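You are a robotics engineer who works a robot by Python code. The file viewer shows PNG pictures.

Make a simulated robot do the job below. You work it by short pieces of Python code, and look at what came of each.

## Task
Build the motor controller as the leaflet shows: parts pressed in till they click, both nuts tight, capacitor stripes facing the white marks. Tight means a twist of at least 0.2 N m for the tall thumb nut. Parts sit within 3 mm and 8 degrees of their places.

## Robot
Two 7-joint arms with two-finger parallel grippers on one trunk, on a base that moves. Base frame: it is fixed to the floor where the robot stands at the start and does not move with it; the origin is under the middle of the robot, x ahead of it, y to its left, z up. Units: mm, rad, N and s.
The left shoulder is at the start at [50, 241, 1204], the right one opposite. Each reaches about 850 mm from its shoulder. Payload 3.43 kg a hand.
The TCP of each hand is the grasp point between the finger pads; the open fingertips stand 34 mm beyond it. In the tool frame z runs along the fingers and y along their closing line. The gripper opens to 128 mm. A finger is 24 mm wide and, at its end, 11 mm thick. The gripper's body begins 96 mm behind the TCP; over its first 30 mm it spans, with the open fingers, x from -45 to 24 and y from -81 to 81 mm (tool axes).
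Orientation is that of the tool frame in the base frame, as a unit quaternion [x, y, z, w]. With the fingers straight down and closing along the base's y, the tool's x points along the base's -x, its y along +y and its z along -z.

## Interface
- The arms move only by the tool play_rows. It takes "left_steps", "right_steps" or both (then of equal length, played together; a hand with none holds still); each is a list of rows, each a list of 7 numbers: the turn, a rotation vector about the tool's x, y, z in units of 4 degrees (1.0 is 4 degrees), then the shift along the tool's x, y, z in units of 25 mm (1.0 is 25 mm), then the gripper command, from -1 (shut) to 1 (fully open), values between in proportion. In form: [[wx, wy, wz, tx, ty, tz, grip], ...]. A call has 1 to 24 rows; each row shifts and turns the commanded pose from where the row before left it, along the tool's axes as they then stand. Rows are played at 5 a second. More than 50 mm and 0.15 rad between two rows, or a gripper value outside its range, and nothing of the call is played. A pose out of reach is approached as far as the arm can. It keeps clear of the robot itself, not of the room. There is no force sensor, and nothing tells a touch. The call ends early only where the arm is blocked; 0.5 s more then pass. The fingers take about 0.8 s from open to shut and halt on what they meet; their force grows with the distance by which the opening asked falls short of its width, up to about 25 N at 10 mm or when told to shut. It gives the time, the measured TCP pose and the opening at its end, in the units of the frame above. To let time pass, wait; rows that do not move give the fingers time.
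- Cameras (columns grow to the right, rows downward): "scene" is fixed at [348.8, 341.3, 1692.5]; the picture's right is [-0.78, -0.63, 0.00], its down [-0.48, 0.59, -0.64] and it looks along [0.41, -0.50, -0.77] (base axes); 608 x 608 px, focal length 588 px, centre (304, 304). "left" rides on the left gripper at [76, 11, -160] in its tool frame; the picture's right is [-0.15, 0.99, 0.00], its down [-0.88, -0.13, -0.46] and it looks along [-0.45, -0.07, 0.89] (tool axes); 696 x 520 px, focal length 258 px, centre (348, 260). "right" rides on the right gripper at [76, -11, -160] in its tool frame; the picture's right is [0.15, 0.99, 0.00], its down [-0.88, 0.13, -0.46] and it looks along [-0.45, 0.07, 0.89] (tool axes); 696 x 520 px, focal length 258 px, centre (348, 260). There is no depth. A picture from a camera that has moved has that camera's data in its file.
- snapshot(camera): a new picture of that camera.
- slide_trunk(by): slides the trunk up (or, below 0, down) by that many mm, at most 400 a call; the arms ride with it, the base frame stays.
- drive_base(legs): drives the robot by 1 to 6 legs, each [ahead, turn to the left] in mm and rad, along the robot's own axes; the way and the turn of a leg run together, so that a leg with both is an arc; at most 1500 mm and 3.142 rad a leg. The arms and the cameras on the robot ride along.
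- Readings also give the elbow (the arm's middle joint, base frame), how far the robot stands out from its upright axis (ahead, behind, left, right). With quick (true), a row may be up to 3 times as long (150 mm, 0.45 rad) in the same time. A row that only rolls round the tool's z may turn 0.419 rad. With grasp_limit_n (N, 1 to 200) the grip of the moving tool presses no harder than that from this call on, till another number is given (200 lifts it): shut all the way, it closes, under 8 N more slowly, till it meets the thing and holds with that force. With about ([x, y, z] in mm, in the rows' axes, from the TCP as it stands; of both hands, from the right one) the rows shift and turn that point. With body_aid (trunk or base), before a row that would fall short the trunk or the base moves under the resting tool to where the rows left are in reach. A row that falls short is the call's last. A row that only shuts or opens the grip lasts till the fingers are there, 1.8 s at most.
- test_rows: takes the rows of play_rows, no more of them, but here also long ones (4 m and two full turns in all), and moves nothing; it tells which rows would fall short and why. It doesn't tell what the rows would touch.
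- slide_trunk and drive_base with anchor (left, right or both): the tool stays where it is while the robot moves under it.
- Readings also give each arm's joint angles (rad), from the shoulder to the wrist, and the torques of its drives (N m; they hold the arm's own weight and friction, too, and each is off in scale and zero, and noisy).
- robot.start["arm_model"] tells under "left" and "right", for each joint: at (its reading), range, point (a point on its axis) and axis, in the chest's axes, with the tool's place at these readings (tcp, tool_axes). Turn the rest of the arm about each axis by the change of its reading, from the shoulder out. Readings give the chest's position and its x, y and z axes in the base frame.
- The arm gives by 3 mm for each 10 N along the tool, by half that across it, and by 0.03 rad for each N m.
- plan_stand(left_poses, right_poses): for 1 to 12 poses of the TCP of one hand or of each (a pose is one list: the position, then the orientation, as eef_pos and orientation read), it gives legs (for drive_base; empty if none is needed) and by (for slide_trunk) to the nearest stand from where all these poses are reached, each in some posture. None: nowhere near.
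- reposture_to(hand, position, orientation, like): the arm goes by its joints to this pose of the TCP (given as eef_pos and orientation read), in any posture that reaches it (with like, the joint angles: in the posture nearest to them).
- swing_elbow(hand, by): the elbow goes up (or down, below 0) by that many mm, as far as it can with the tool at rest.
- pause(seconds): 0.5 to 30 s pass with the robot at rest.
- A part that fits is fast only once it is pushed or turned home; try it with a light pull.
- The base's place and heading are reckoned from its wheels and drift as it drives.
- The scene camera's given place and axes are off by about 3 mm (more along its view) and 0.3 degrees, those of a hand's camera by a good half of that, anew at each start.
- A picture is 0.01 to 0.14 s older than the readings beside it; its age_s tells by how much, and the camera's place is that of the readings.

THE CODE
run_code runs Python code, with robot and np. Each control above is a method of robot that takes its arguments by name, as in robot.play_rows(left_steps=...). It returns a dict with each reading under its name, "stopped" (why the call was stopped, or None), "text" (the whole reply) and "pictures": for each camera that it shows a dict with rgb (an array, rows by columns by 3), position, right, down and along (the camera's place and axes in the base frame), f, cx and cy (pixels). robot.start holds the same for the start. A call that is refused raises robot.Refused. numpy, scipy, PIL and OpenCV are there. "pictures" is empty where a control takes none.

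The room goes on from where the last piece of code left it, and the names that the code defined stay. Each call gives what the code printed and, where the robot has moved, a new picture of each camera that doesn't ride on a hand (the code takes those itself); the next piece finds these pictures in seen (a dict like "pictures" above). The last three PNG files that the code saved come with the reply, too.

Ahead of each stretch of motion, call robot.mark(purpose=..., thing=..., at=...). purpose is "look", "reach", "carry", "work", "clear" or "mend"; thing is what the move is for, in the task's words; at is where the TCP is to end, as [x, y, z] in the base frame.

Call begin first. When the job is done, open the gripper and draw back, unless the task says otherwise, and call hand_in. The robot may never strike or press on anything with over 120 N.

Request:
begin()

```text
The code runs in /workdir/runs/start0.
time_s: 0.0
left_eef_pos: [426.7, 106.9, 1152.9]
left_orientation: [0.0, 1.0, -0.001, 0.0]
left_grip_width: 128.2
left_joint angles: [1.937, 0.497, -1.45, 1.656, -1.213, 1.826, -1.915]
left_joint torques: [18.07, -0.33, 4.22, -0.22, 0.18, -0.06, 0.0]
left_elbow: [312.5, 372.4, 1305.1]
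right_eef_pos: [326.0, -181.0, 1099.1]
right_orientation: [0.0, 1.0, 0.0, 0.0]
right_grip_width: 127.9
right_joint angles: [1.627, 0.824, -1.134, 2.206, -1.241, 1.925, -1.691]
right_joint torques: [12.58, -0.97, 5.44, -1.64, 0.03, -0.14, -0.04]
right_elbow: [273.4, -455.5, 1225.3]
trunk travel left (down, up): [-375.0, 26.0]
robot x, y, heading: [3.2, 1.1, 0.002]
stands out: [473.0, 280.0, 434.0, 524.0]
chest position: [0.4, 0.8, 1204.7]
chest axes: [[1.0, 0.0, 0.0], [0.0, 1.0, 0.0], [0.0, 0.0, 1.0]]
at 0 s; pictures: scene
```

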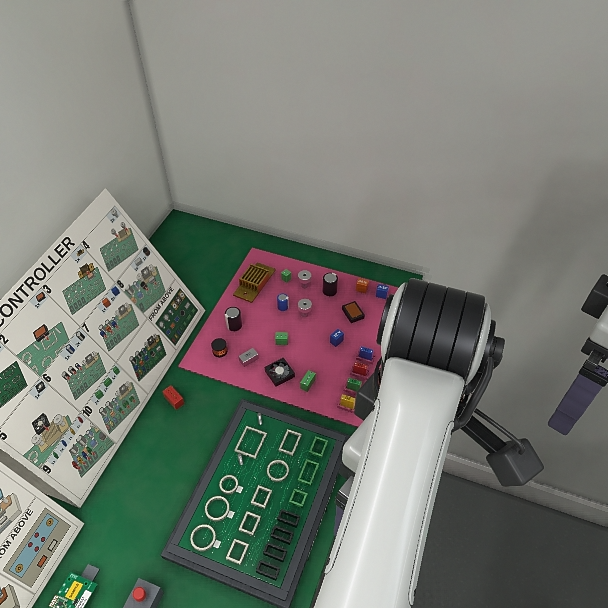

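```python
from PIL import Image
import numpy as np
print(robot.start.keys())
for c in ['scene','left','right']:
    r = robot.snapshot(camera=c)
    p = r['pictures'][c]
    print(c,{k:v for k,v in p.items() if k!='rgb'})
    im=Image.fromarray(p['rgb'])
    im.resize((im.width*2,im.height*2),Image.LANCZOS).save(f'{c}0.png')
print(robot.start['arm_model'])
print(robot.start['text'])
```

```text
dict_keys(['stopped', 'text', 'time_s', 'left_eef_pos', 'left_orientation', 'left_grip_width', 'left_joint angles', 'left_joint torques', 'left_elbow', 'right_eef_pos', 'right_orientation', 'right_grip_width', 'right_joint angles', 'right_joint torques', 'right_elbow', 'trunk travel left (down, up)', 'robot x, y, heading', 'stands out', 'chest position', 'chest axes', 'pictures', 'arm_model'])
scene {'position': array([ 348.8,  341.3, 1692.5]), 'right': array([-0.7761, -0.6307,  0.    ]), 'down': array([-0.4834,  0.5948, -0.6423]), 'along': array([ 0.4051, -0.4984, -0.7665]), 'f': 587.8, 'cx': 304.0, 'cy': 304.0, 'age_s': 0.082}
left {'position': array([ 351.1,  115.8, 1314.3]), 'right': array([ 0.1438,  0.9896, -0.0011]), 'down': array([ 0.8802, -0.1274,  0.4573]), 'along': array([ 0.4524, -0.0666, -0.8893]), 'f': 257.7, 'cx': 348.0, 'cy': 260.0, 'age_s': 0.043}
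right {'position': array([ 249.4, -193.9, 1257.7]), 'right': array([-0.1466,  0.9892,  0.0018]), 'down': array([0.8803, 0.1296, 0.4564]), 'along': array([ 0.4513,  0.0685, -0.8898]), 'f': 257.7, 'cx': 348.0, 'cy': 260.0, 'age_s': 0.049}
{'left': {'at': [1.93801, 0.49655, -1.45089, 1.65544, -1.21335, 1.82631, -1.91463], 'range': [[-1.15192, 2.96706], [-0.40143, 2.56563], [-2.56563, 2.56563], [0.03491, 2.51327], [-2.86234, 2.86234], [-2.00713, 2.00713], [-3.00197, 3.00197]], 'point': [[50.0, 176.8, 0.0], [50.0, 241.2, 0.0], [126.3, 285.5, 29.4], [312.3, 371.4, 103.5], [360.8, 292.1, 134.6], [427.7, 106.4, 186.4], [427.7, 106.3, 131.4]], 'axis': [[0.0, -1.0, 0.0], [-0.3591, 0.0, 0.9333], [-0.8206, -0.4765, -0.3157], [0.4097, -0.1052, -0.9061], [-0.3277, 0.91, -0.2538], [0.9409, 0.3388, 0.0], [-0.0004, 0.0011, 1.0]], 'slides': [False, False, False, False, False, False, False], 'tcp': [427.8, 106.1, -49.6], 'tool_axes': [[-1.0, -0.0017, -0.0004], [-0.0017, 1.0, -0.0011], [0.0004, -0.0011, -1.0]]}, 'right': {'at': [1.627, 0.82362, -1.13481, 2.20575, -1.2418, 1.92492, -1.6914], 'range': [[-1.15192, 2.96706], [-0.40143, 2.56563], [-2.56563, 2.56563], [0.03491, 2.51327], [-2.86234, 2.86234], [-2.00713, 2.00713], [-3.00197, 3.00197]], 'point': [[50.0, -176.7, 0.0], [50.0, -241.1, 0.0], [113.1, -309.4, 3.6], [273.1, -456.3, 21.0], [302.5, -371.4, 60.4], [325.5, -181.4, 131.1], [325.5, -181.4, 76.1]], 'axis': [[0.0, -1.0, 0.0], [0.0562, 0.0, -0.9984], [0.6784, -0.7337, 0.0382], [-0.3603, -0.2869, 0.8876], [0.113, 0.9311, 0.3469], [-0.9927, 0.1205, 0.0001], [-0.0001, 0.0, -1.0]], 'slides': [False, False, False, False, False, False, False], 'tcp': [325.5, -181.4, -104.9], 'tool_axes': [[-1.0, 0.0001, 0.0001], [0.0001, 1.0, 0.0], [-0.0001, 0.0, -1.0]]}}
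time_s: 0.0
left_eef_pos: [426.7, 106.9, 1152.9]
left_orientation: [0.0, 1.0, -0.001, 0.0]
left_grip_width: 128.2
left_joint angles: [1.937, 0.497, -1.45, 1.656, -1.213, 1.826, -1.915]
left_joint torques: [18.07, -0.33, 4.22, -0.22, 0.18, -0.06, 0.0]
left_elbow: [312.5, 372.4, 1305.1]
right_eef_pos: [326.0, -181.0, 1099.1]
right_orientation: [0.0, 1.0, 0.0, 0.0]
right_grip_width: 127.9
right_joint angles: [1.627, 0.824, -1.134, 2.206, -1.241, 1.925, -1.691]
right_joint torques: [12.58, -0.97, 5.44, -1.64, 0.03, -0.14, -0.04]
right_elbow: [273.4, -455.5, 1225.3]
trunk travel left (down, up): [-375.0, 26.0]
robot x, y, heading: [3.2, 1.1, 0.002]
stands out: [473.0, 280.0, 434.0, 524.0]
chest position: [0.4, 0.8, 1204.7]
chest axes: [[1.0, 0.0, 0.0], [0.0, 1.0, 0.0], [0.0, 0.0, 1.0]]
at 0 s; pictures: scene0.png, left0.png, right0.png
```

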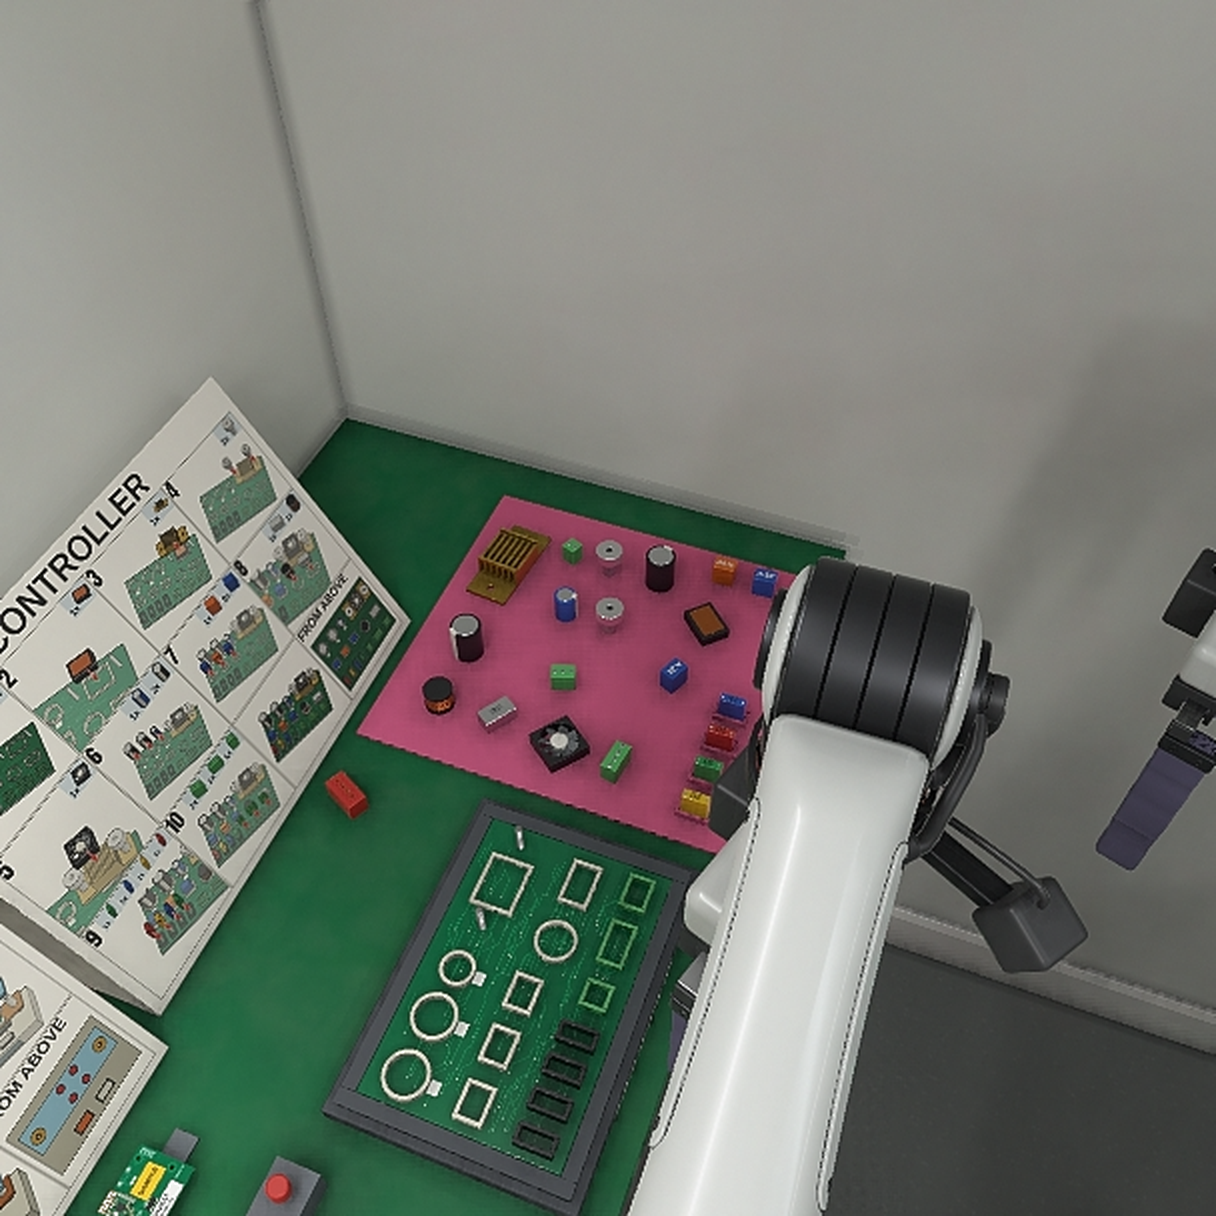

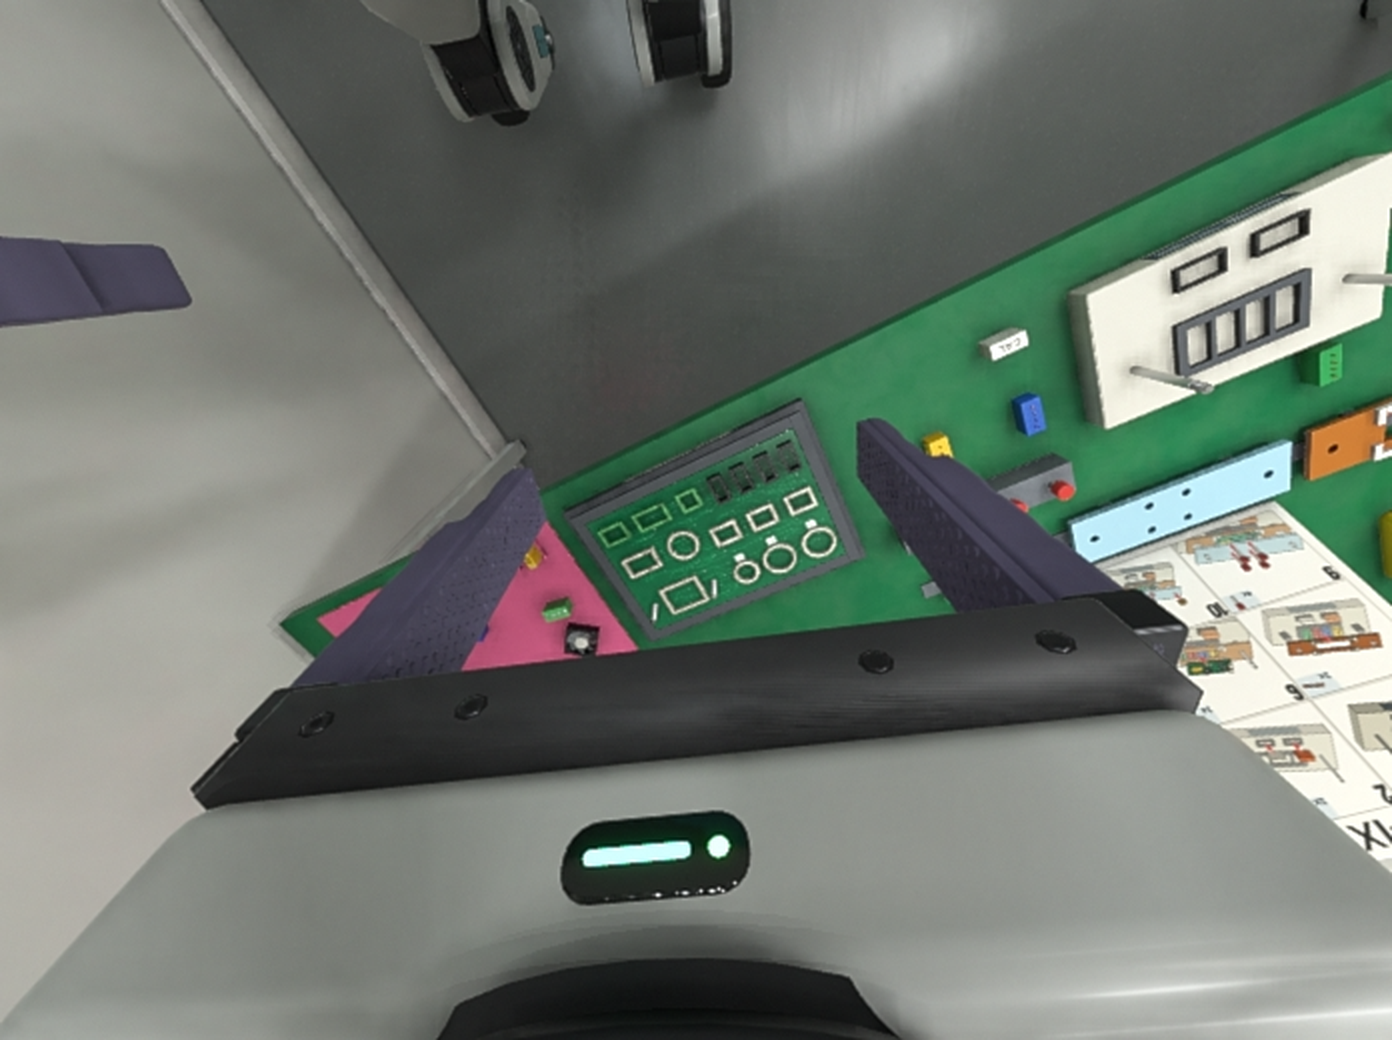

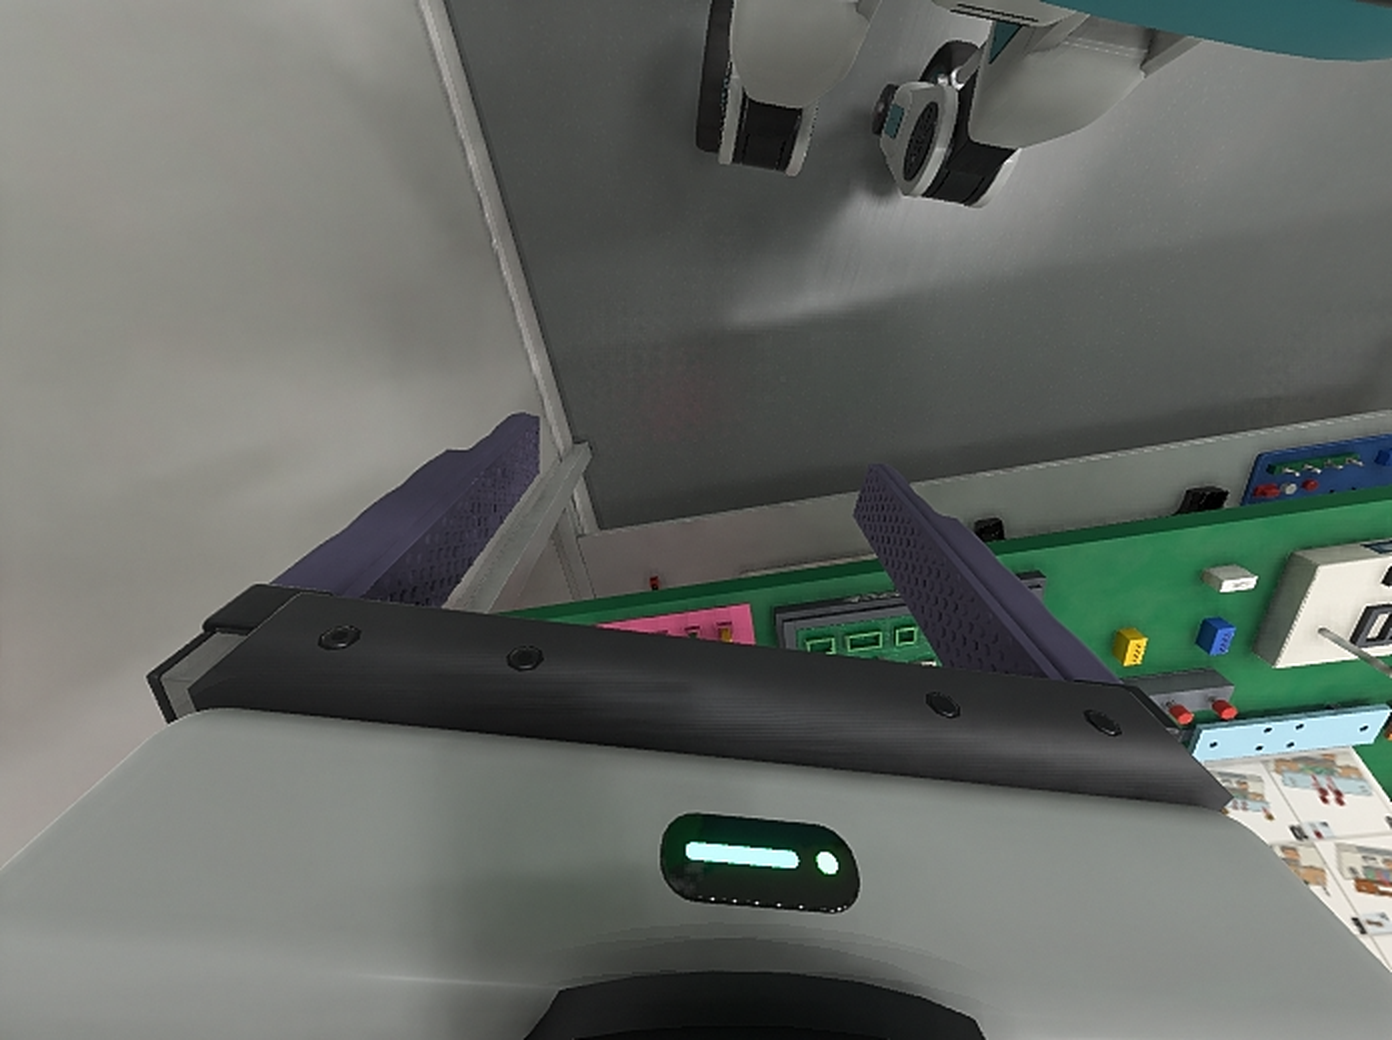

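```python
import cv2
def snap(c):
    return robot.snapshot(camera=c)['pictures'][c]
S0=snap('scene'); L0=snap('left'); R0=snap('right')
def crop(p,box,s,name):
    im=Image.fromarray(p['rgb']).crop(box)
    im.resize((int(im.width*s),int(im.height*s)),Image.BICUBIC).save(name)
crop(S0,(0,180,220,520),4,'a.png')
crop(S0,(170,235,400,435),6,'b.png')
crop(S0,(150,390,360,608),6,'c.png')
```

```text
at 0 s; pictures: a.png, b.png, c.png
```

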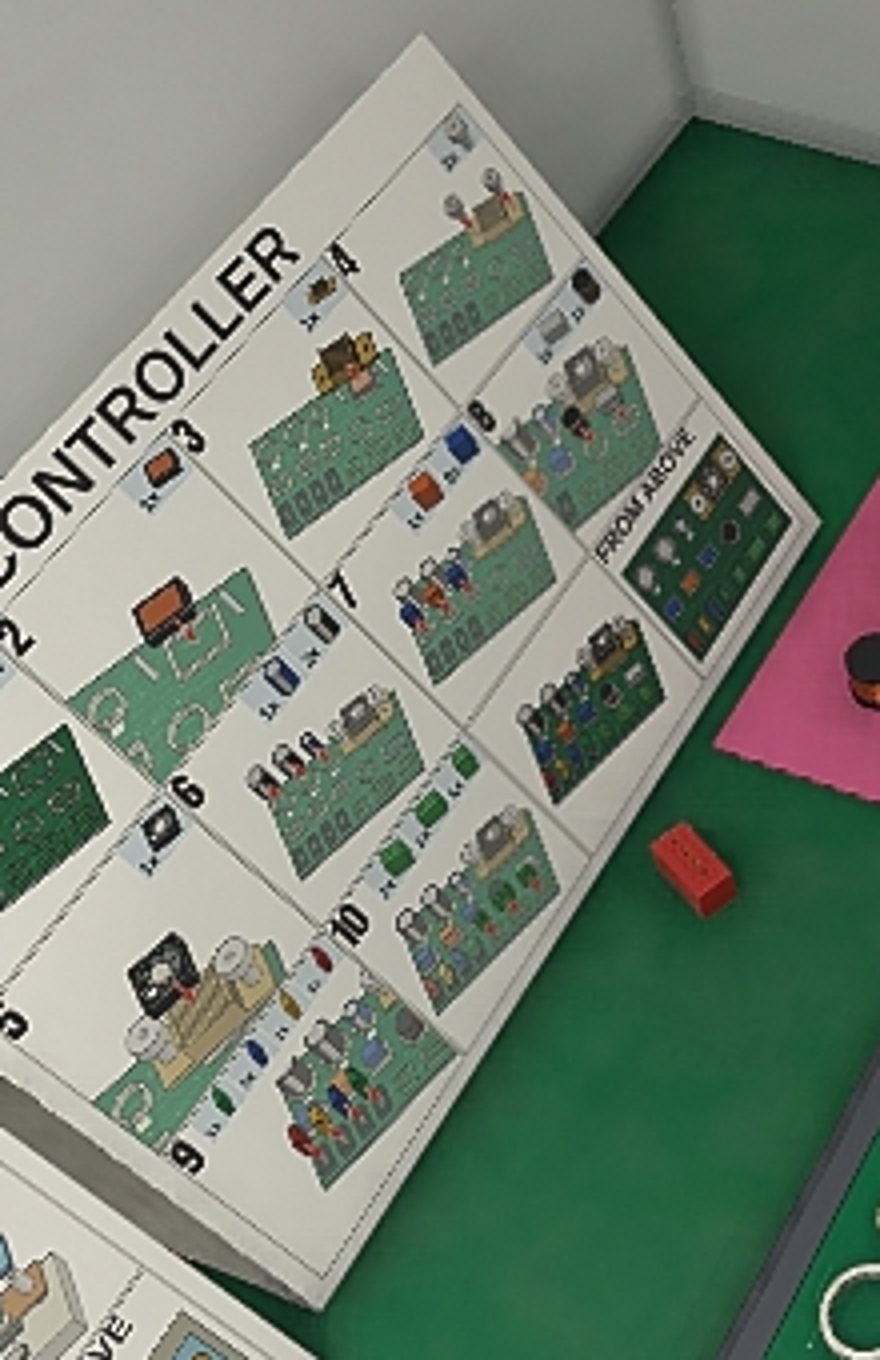

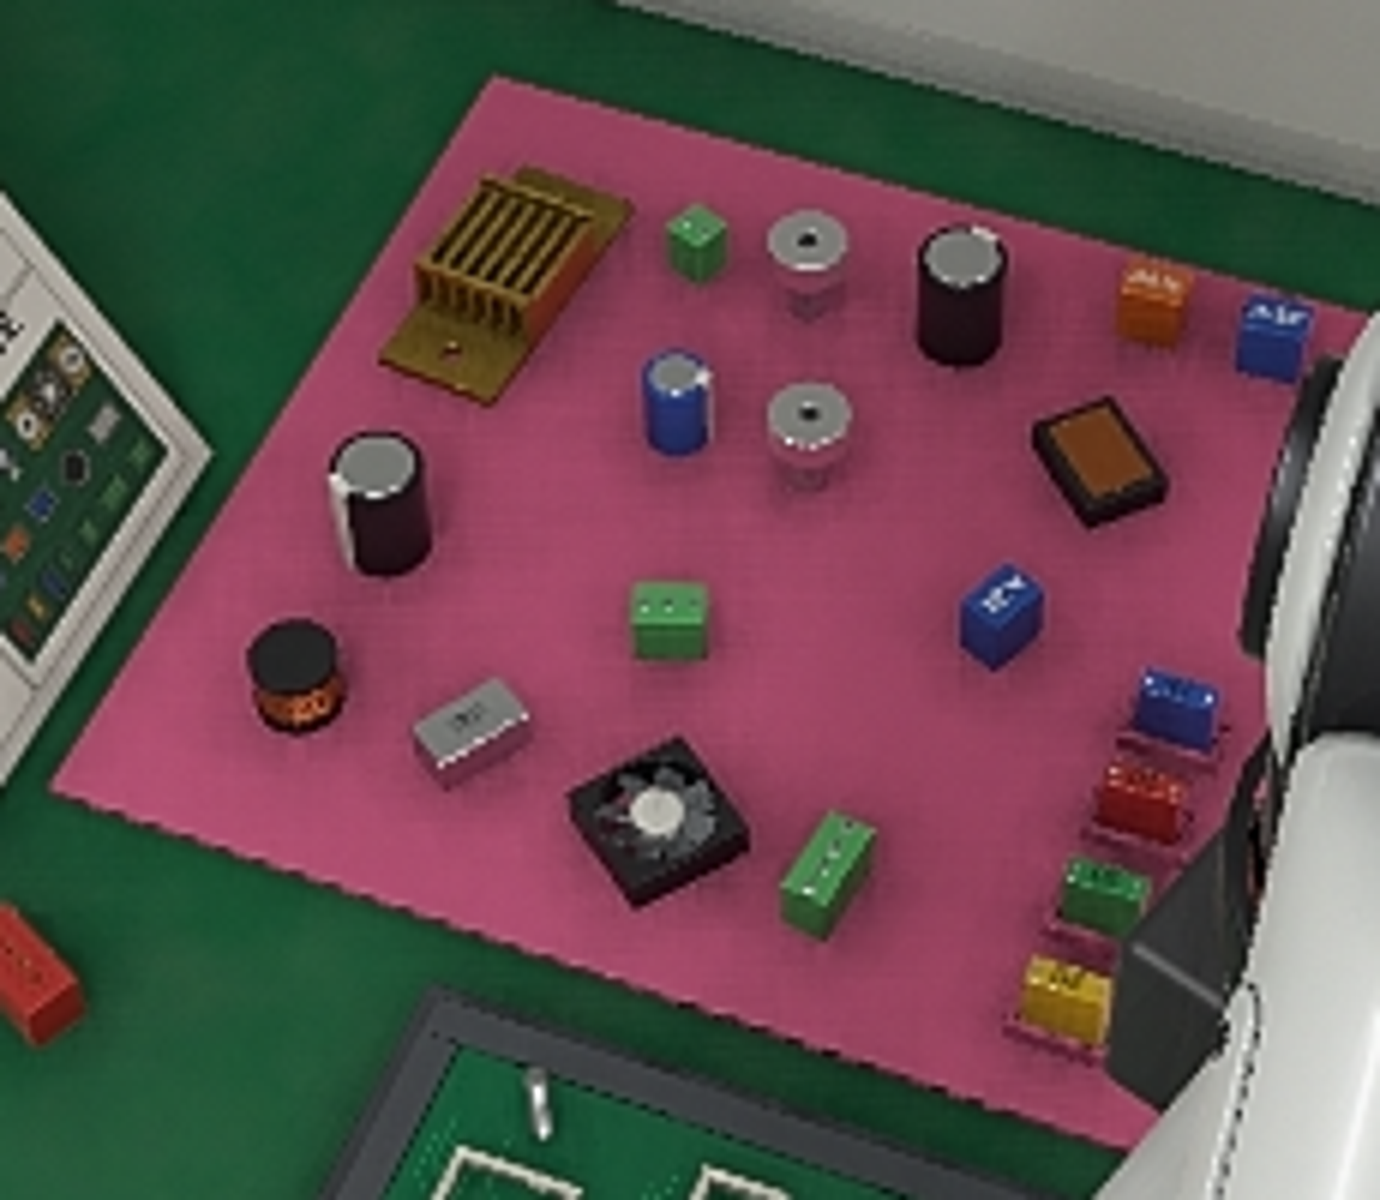

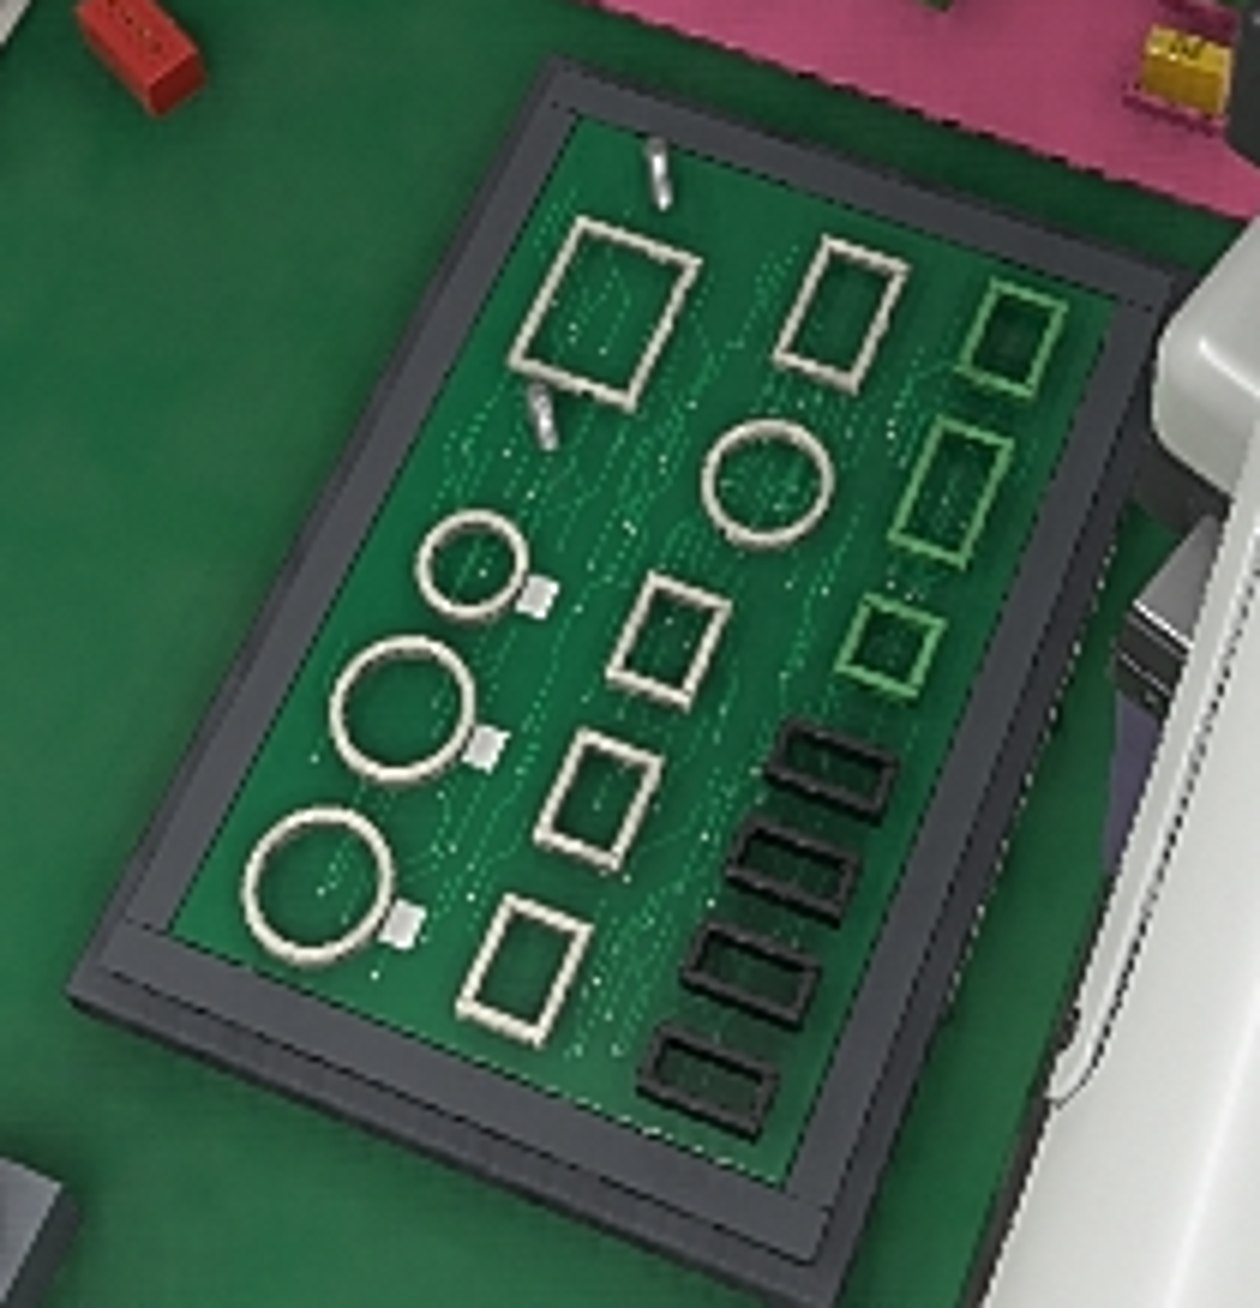

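```python
def ray(p,u,v):
    d=p['along']+p['right']*(u-p['cx'])/p['f']+p['down']*(v-p['cy'])/p['f']
    return p['position'].copy(), d/np.linalg.norm(d)
def onz(p,u,v,z):
    o,d=ray(p,u,v); return o+d*(z-o[2])/d[2]
def proj(p,X):
    X=np.asarray(X,float)-p['position']
    a=X@p['along']
    return np.stack([p['cx']+p['f']*(X@p['right'])/a, p['cy']+p['f']*(X@p['down'])/a],-1)
def tri(obs):
    A=np.zeros((3,3));b=np.zeros(3)
    for p,u,v in obs:
        o,d=ray(p,u,v);M=np.eye(3)-np.outer(d,d);A+=M;b+=M@o
    X=np.linalg.solve(A,b)
    return X,[np.round(proj(p,X)-[u,v],1) for p,u,v in obs]
crop(L0,(260,180,450,335),7,'a.png')
crop(R0,(250,260,540,350),5,'b.png')
# leaflet rectify
src=np.float32([[0+423/4,180+33/4],[820/4,180+522/4],[322/4,180+1308/4]])
pts=np.float32([[458/4,180+103/4],[797/4,180+520/4],[322/4,180+1275/4],[2/4,180+1040/4]])
```

```text
at 0 s; pictures: a.png, b.png
```

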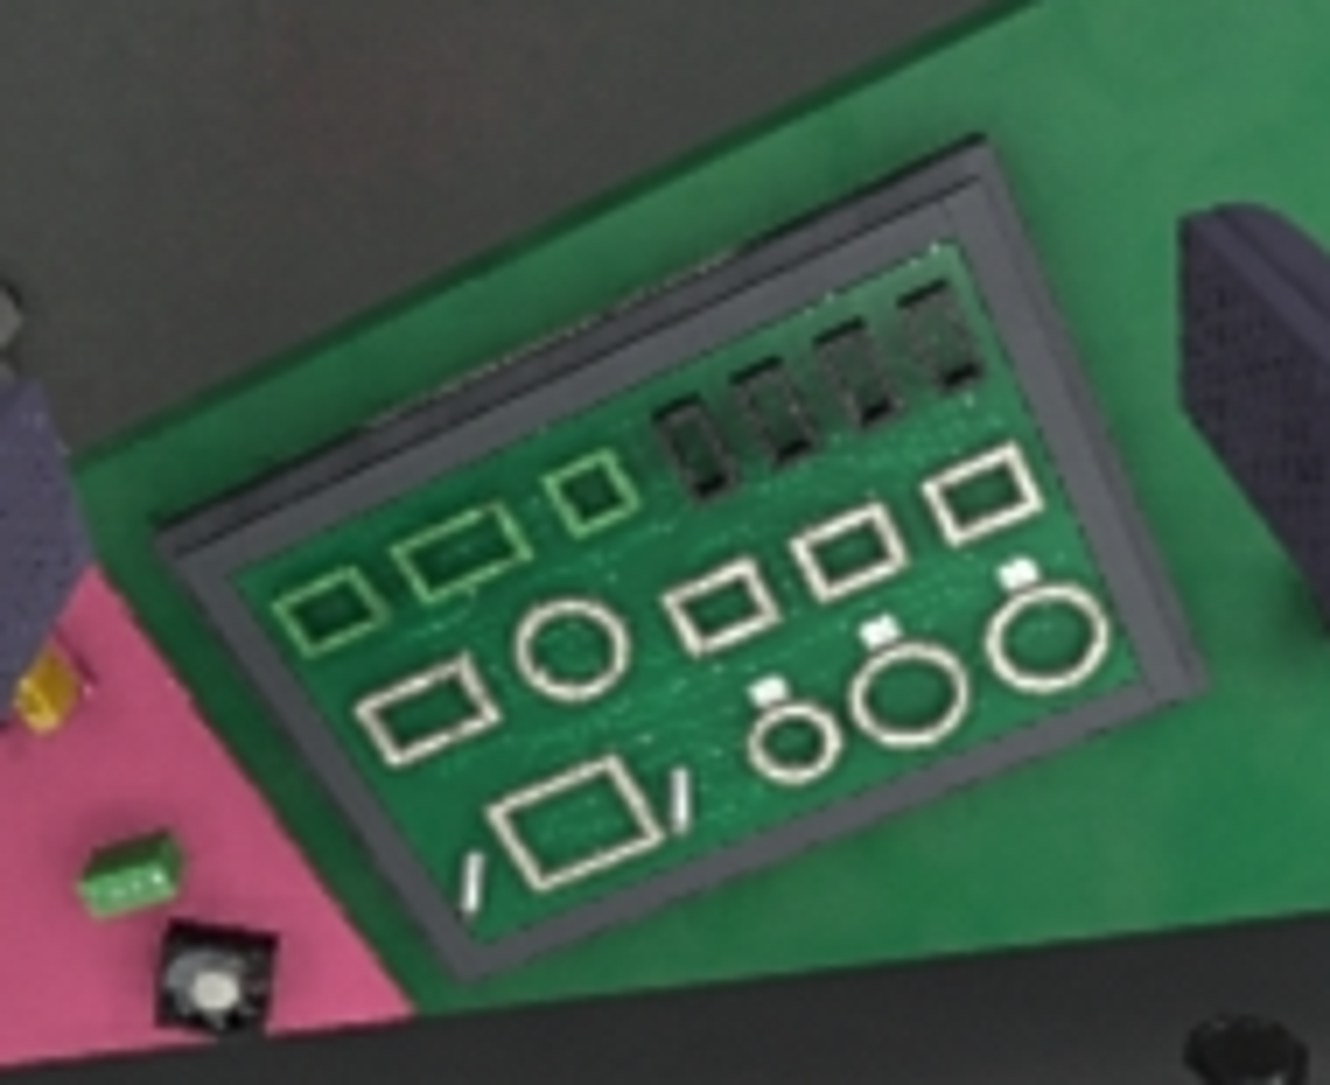

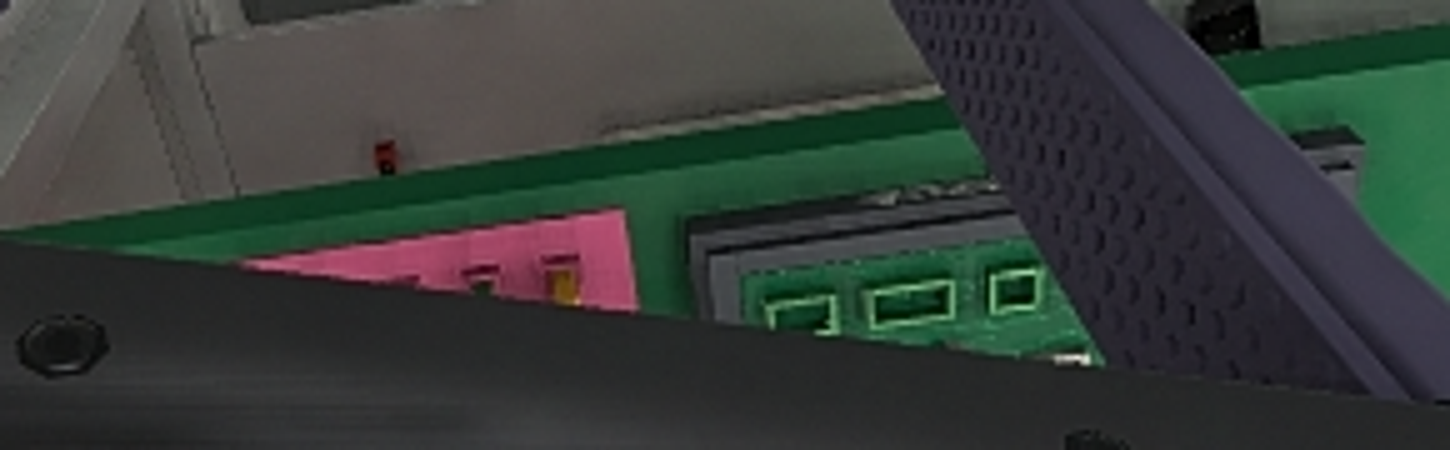

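```python
sc=lambda x,y:(150+x/6,390+y/6)
lc=lambda x,y:(260+x/7,180+y/7)
pairs={'cap1':((319,886),(1047,637)),'cap2':((402,709),(909,693)),'cap3':((472,564),(794,741)),'ind':((768,484),(572,648)),
'mark1':((403,925),(1019,574)),'mark2':((486,748),(879,632)),'mark3':((537,597),(769,691)),
'rel1':((524,970),(983,495)),'rel2':((597,800),(849,552)),'rel3':((670,641),(721,608)),'xtal':((841,313),(428,711)),'chip':((605,312),(576,824)),
't2':((890,646),(591,493)),'t4':((951,494),(461,553)),'t3':((1014,339),(330,610))}
for k,(a,b) in pairs.items():
    X,e=tri([(S0,*sc(*a)),(L0,*lc(*b))]);print(k,X.round(1),e)
print('mat corner',tri([(S0,170+50/6,235+790/6),(S0,170+50/6,235+790/6+1e-3)])[0])
print('fan',tri([(S0,170+657/6,235+812/6),(L0,*lc(214,987))]))
print('term4',tri([(S0,170+830/6,235+858/6),(L0,*lc(128,892))]))
```

```text
cap1 [644.5 209.4 824.3] [array([-0.2, -1.4]), array([ 0.5, -0.8])]
cap2 [659.7 165.6 823.1] [array([-0.1, -1.3]), array([ 0.5, -0.7])]
cap3 [671.5 127.7 824.6] [array([-0.1, -1.3]), array([ 0.5, -0.7])]
ind [627.5  62.7 823.5] [array([-0. , -1.6]), array([ 0.7, -0.9])]
mark1 [623.9 202.5 819.2] [array([-0.3, -1.3]), array([ 0.4, -0.8])]
mark2 [638.4 158.4 818.7] [array([-0.2, -1.5]), array([ 0.5, -0.9])]
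mark3 [654.9 122.  819. ] [array([-0.1, -1.5]), array([ 0.6, -0.8])]
rel1 [593.3 192.3 822.9] [array([-0.4, -1.5]), array([ 0.4, -0.9])]
rel2 [607.4 151.2 821.3] [array([-0.3, -1.5]), array([ 0.5, -0.9])]
rel3 [619.3 110.5 824.6] [array([-0.2, -1.7]), array([ 0.6, -0.9])]
xtal [643.   14.2 825.3] [array([ 0.1, -1.5]), array([ 0.8, -0.8])]
chip [692.   54.2 826.5] [array([ 0.2, -1.6]), array([ 0.8, -0.8])]
t2 [575.7  76.3 823.1] [array([-0.2, -1.5]), array([ 0.6, -0.9])]
t4 [588.9  34.9 824.5] [array([-0.1, -1.9]), array([ 0.8, -1.1])]
t3 [601.8  -8.3 827.2] [array([ 0.1, -1.5]), array([ 0.8, -0.8])]
mat corner [ 348.89729154  341.24378706 1692.34362211]
fan (array([748.34222365, -82.86212529, 819.21042992]), [array([ 0.5, -1.2]), array([ 0.9, -0.5])])
term4 (array([691.88585549, -94.21689294, 835.93197352]), [array([ 0.5, -1.3]), array([ 1. , -0.6])])
at 0 s; pictures: none, as the robot has not moved
```

```python
TH=np.radians(15.6)
def axes(th): return np.array([np.cos(th),np.sin(th),0]),np.array([-np.sin(th),np.cos(th),0])
eU,eV=axes(TH)
def toUV(X): X=np.asarray(X); return np.array([X@eU,X@eV,X[2]])
def fromUV(u,v,z): return u*eU+v*eV+np.array([0,0,z])
from PIL import ImageDraw
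def ortho(p,ur,vr,z,s,name=None,grid=50,ret=False):
    # image: up = +U, right = -V
    H=int((ur[1]-ur[0])*s);W=int((vr[1]-vr[0])*s)
    uu=ur[1]-(np.arange(H)+.5)/s; vv=vr[1]-(np.arange(W)+.5)/s
    X=uu[:,None,None]*eU+vv[None,:,None]*eV+np.array([0,0,z])
    q=proj(p,X).astype(np.float32)-0.5
    im=cv2.remap(p['rgb'],q[...,0],q[...,1],cv2.INTER_CUBIC)
    if ret: return im
    im=Image.fromarray(im);d=ImageDraw.Draw(im)
    if grid:
        for u in range(int(np.ceil(ur[0]/grid))*grid,int(ur[1])+1,grid):
            y=(ur[1]-u)*s; d.line([(0,y),(12,y)],fill='yellow'); d.text((14,y-5),str(u),fill='yellow')
            for v in range(int(np.ceil(vr[0]/grid))*grid,int(vr[1])+1,grid):
                x=(vr[1]-v)*s; d.line([(x-2,y),(x+2,y)],fill='yellow');d.line([(x,y-2),(x,y+2)],fill='yellow')
        for v in range(int(np.ceil(vr[0]/grid))*grid,int(vr[1])+1,grid):
            x=(vr[1]-v)*s; d.line([(x,0),(x,12)],fill='yellow'); d.text((x-10,14),str(v),fill='yellow')
    if name: im.save(name)
    return im
ortho(S0,(450,1150),(-750,200),803,1.5,'a.png')
ortho(L0,(350,1000),(-700,600),803,1.1,'b.png')
for k,(u,v) in dict(tr=(105.7,188.2),br=(205,310.5),bl=(80.5,507)).items():
    print(k,toUV(onz(S0,u,v,803)))
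```

```text
tr [1297.4905569  -589.19541516  803.        ]
br [ 895.97607286 -356.13008208  803.        ]
bl [877.11800973  59.77339942 803.        ]
at 0 s; pictures: a.png, b.png
```

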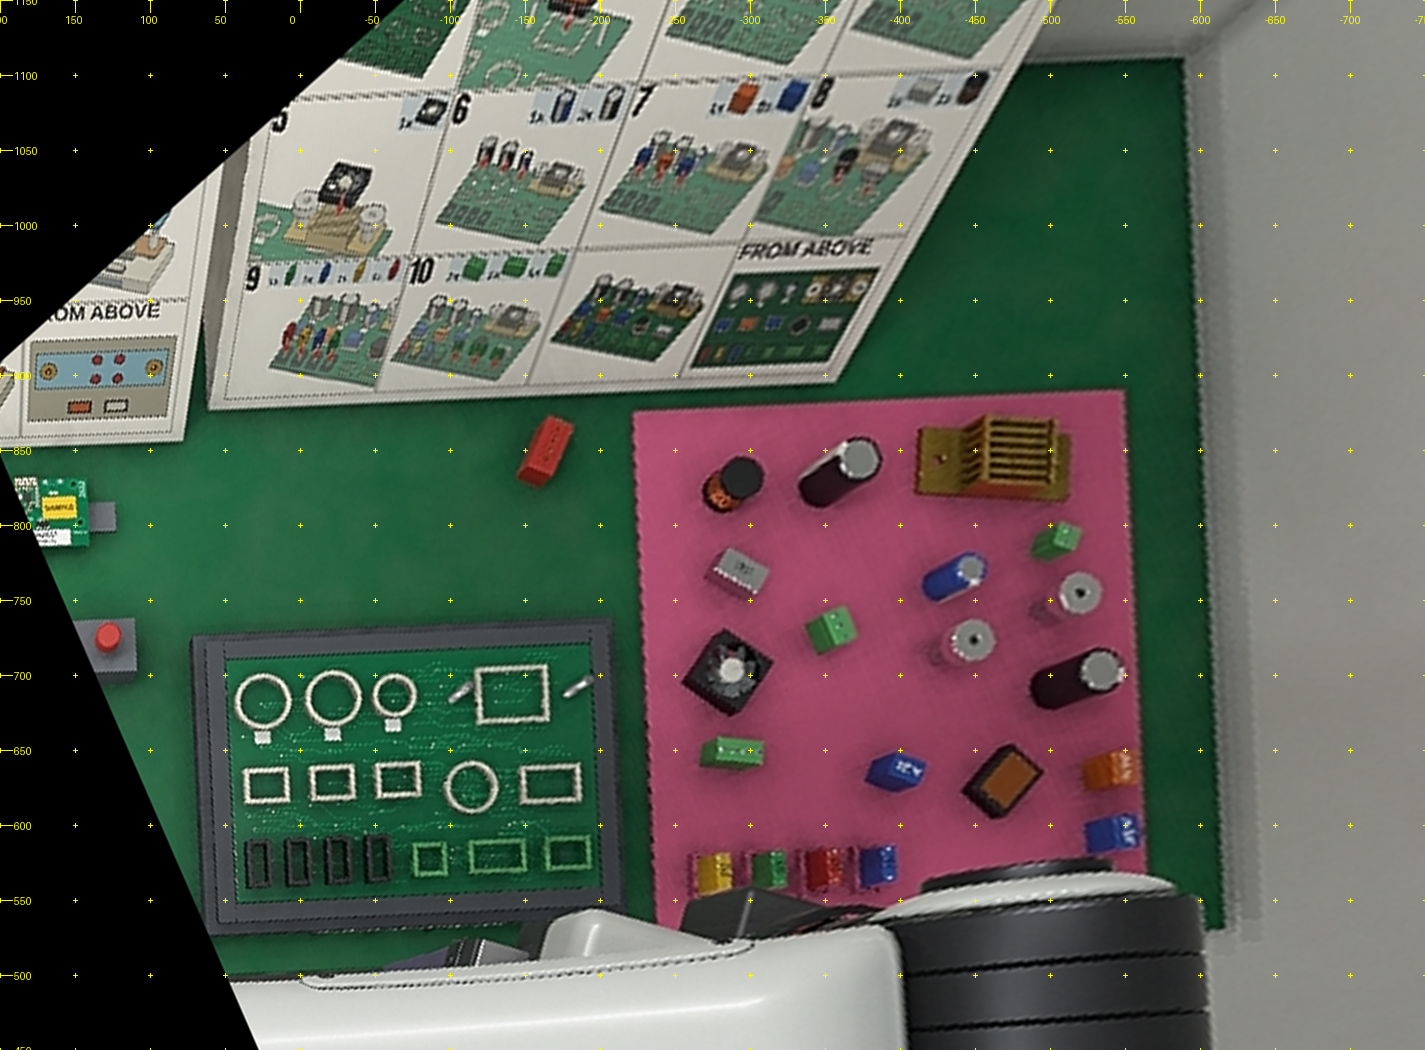

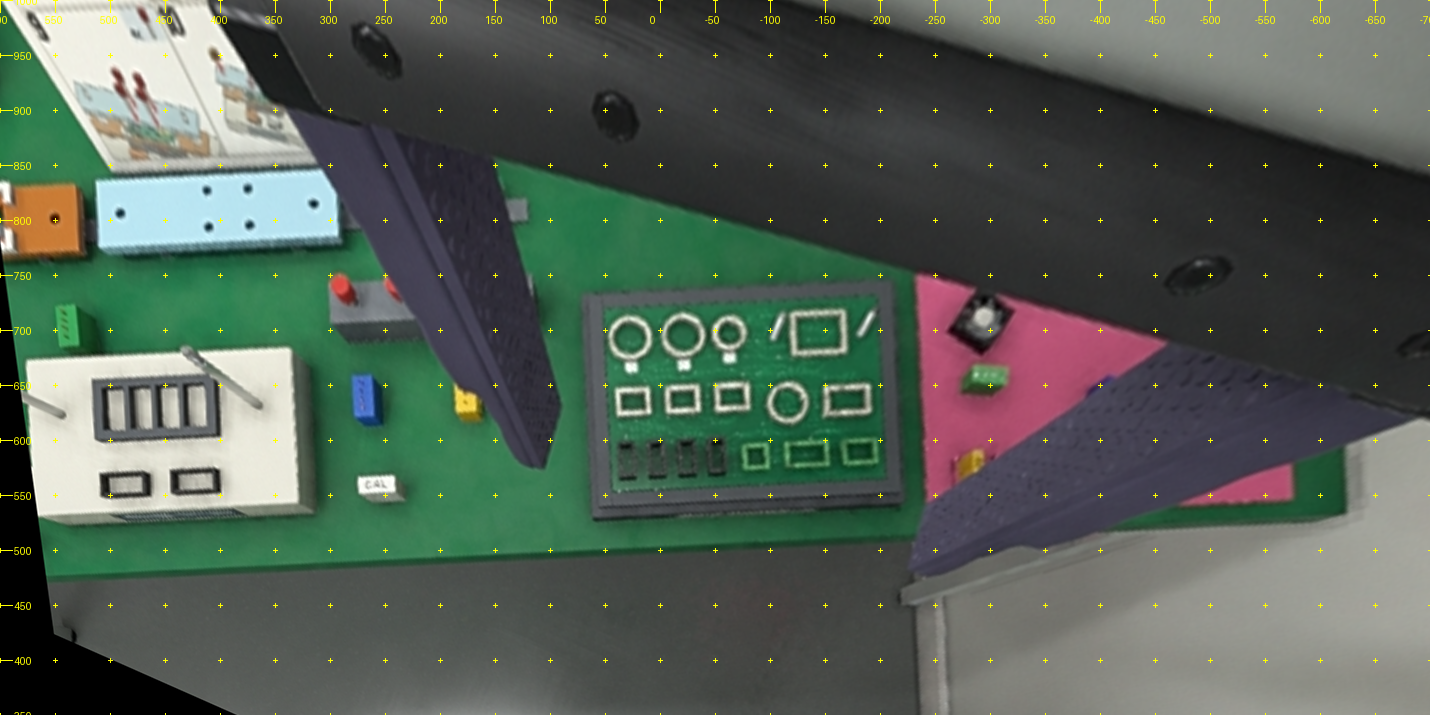

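```python
import time
TH=np.radians(18.0); eU,eV=axes(TH)
f=lambda p,x,y,z:toUV(onz(p,x/2,y/2,z)).round(0)
print('skirt floor L',f(L0,190,0,0),f(L0,505,440,0))
print('skirt top L',f(L0,162,0,80),f(L0,487,452,80))
print('skirt floor R',f(R0,441,0,0),f(R0,575,440,0))
print('skirt S floor',f(S0,890,945,0),f(S0,1216,1055,0))
print('leg foot',f(L0,522,450,0),f(R0,592,452,0))
print('table edge',f(L0,1392,85,803),f(L0,560,487,803),f(L0,285,622,803))
print('wheels',f(L0,510,120,20),f(L0,690,80,20),f(R0,765,170,80),f(R0,960,205,80))
print('wheels z0', onz(R0,765/2,170/2,80),onz(R0,960/2,205/2,80),onz(L0,490/2,120/2,80),onz(L0,680/2,82/2,80))
for z in (150,200,300,400):print('shelf',z,f(R0,600,530,z),f(R0,1392,410,z))
# leaflet plane: bottom edge on table
A=onz(S0,205,310.5,803);B=onz(S0,80.5,507,803)
print(toUV(A),toUV(B))
# top right corner has same V as A
o,d=ray(S0,105.7,188.2); t=(A@eV-o@eV)/(d@eV); C=o+t*d; print(toUV(C))
def rect_leaf(p,s,name,box=None):
    ex=(A-B)/np.linalg.norm(A-B); ey=(C-A); Hh=np.linalg.norm(ey); ey=ey/Hh; Ww=np.linalg.norm(A-B)
    x0,x1,y0,y1=box or (0,Ww,0,Hh)
    xs=x0+(np.arange(int((x1-x0)*s))+.5)/s; ys=y1-(np.arange(int((y1-y0)*s))+.5)/s
    X=B+xs[None,:,None]*ex+ys[:,None,None]*ey
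    q=proj(p,X).astype(np.float32)-0.5
    Image.fromarray(cv2.remap(p['rgb'],q[...,0],q[...,1],cv2.INTER_LANCZOS4)).save(name)
    print(Ww,Hh)
rect_leaf(S0,3.5,'a.png')
rect_leaf(S0,7,'b.png',(200,418,0,100))
```

```text
skirt floor L [-438. -667.    0.] [ 537. -648.    0.]
skirt top L [-411. -671.   80.] [ 532. -668.   80.]
skirt floor R [-304. -645.    0.] [ 537. -631.    0.]
skirt S floor [ 310. -639.    0.] [-159. -643.    0.]
leg foot [ 580. -624.    0.] [ 576. -597.    0.]
table edge [503. 538. 803.] [ 504. -229.  803.] [ 507. -637.  803.]
wheels [ -14. -229.   20.] [ 90. 125.  20.] [  56. -106.   80.] [177. 265.  80.]
wheels z0 [ 86.2940987  -83.03019863  80.        ] [ 86.22085007 306.27982858  80.        ] [  65.09884252 -244.69254744   80.        ] [ 61.25584043 126.37334753  80.        ]
shelf 150 [ 726. -589.  150.] [ 726. 1188.  150.]
shelf 200 [ 701. -575.  200.] [ 701. 1123.  200.]
shelf 300 [ 652. -545.  300.] [652. 992. 300.]
shelf 400 [ 602. -515.  400.] [602. 861. 400.]
[ 880.27696961 -393.33727927  803.        ] [878.85167839  22.99107793 803.        ]
[1029.36279017 -393.33727927 1061.29236051]
416.3307969256703 298.23065802423736
416.3307969256703 298.23065802423736
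at 0 s; pictures: a.png, b.png
```

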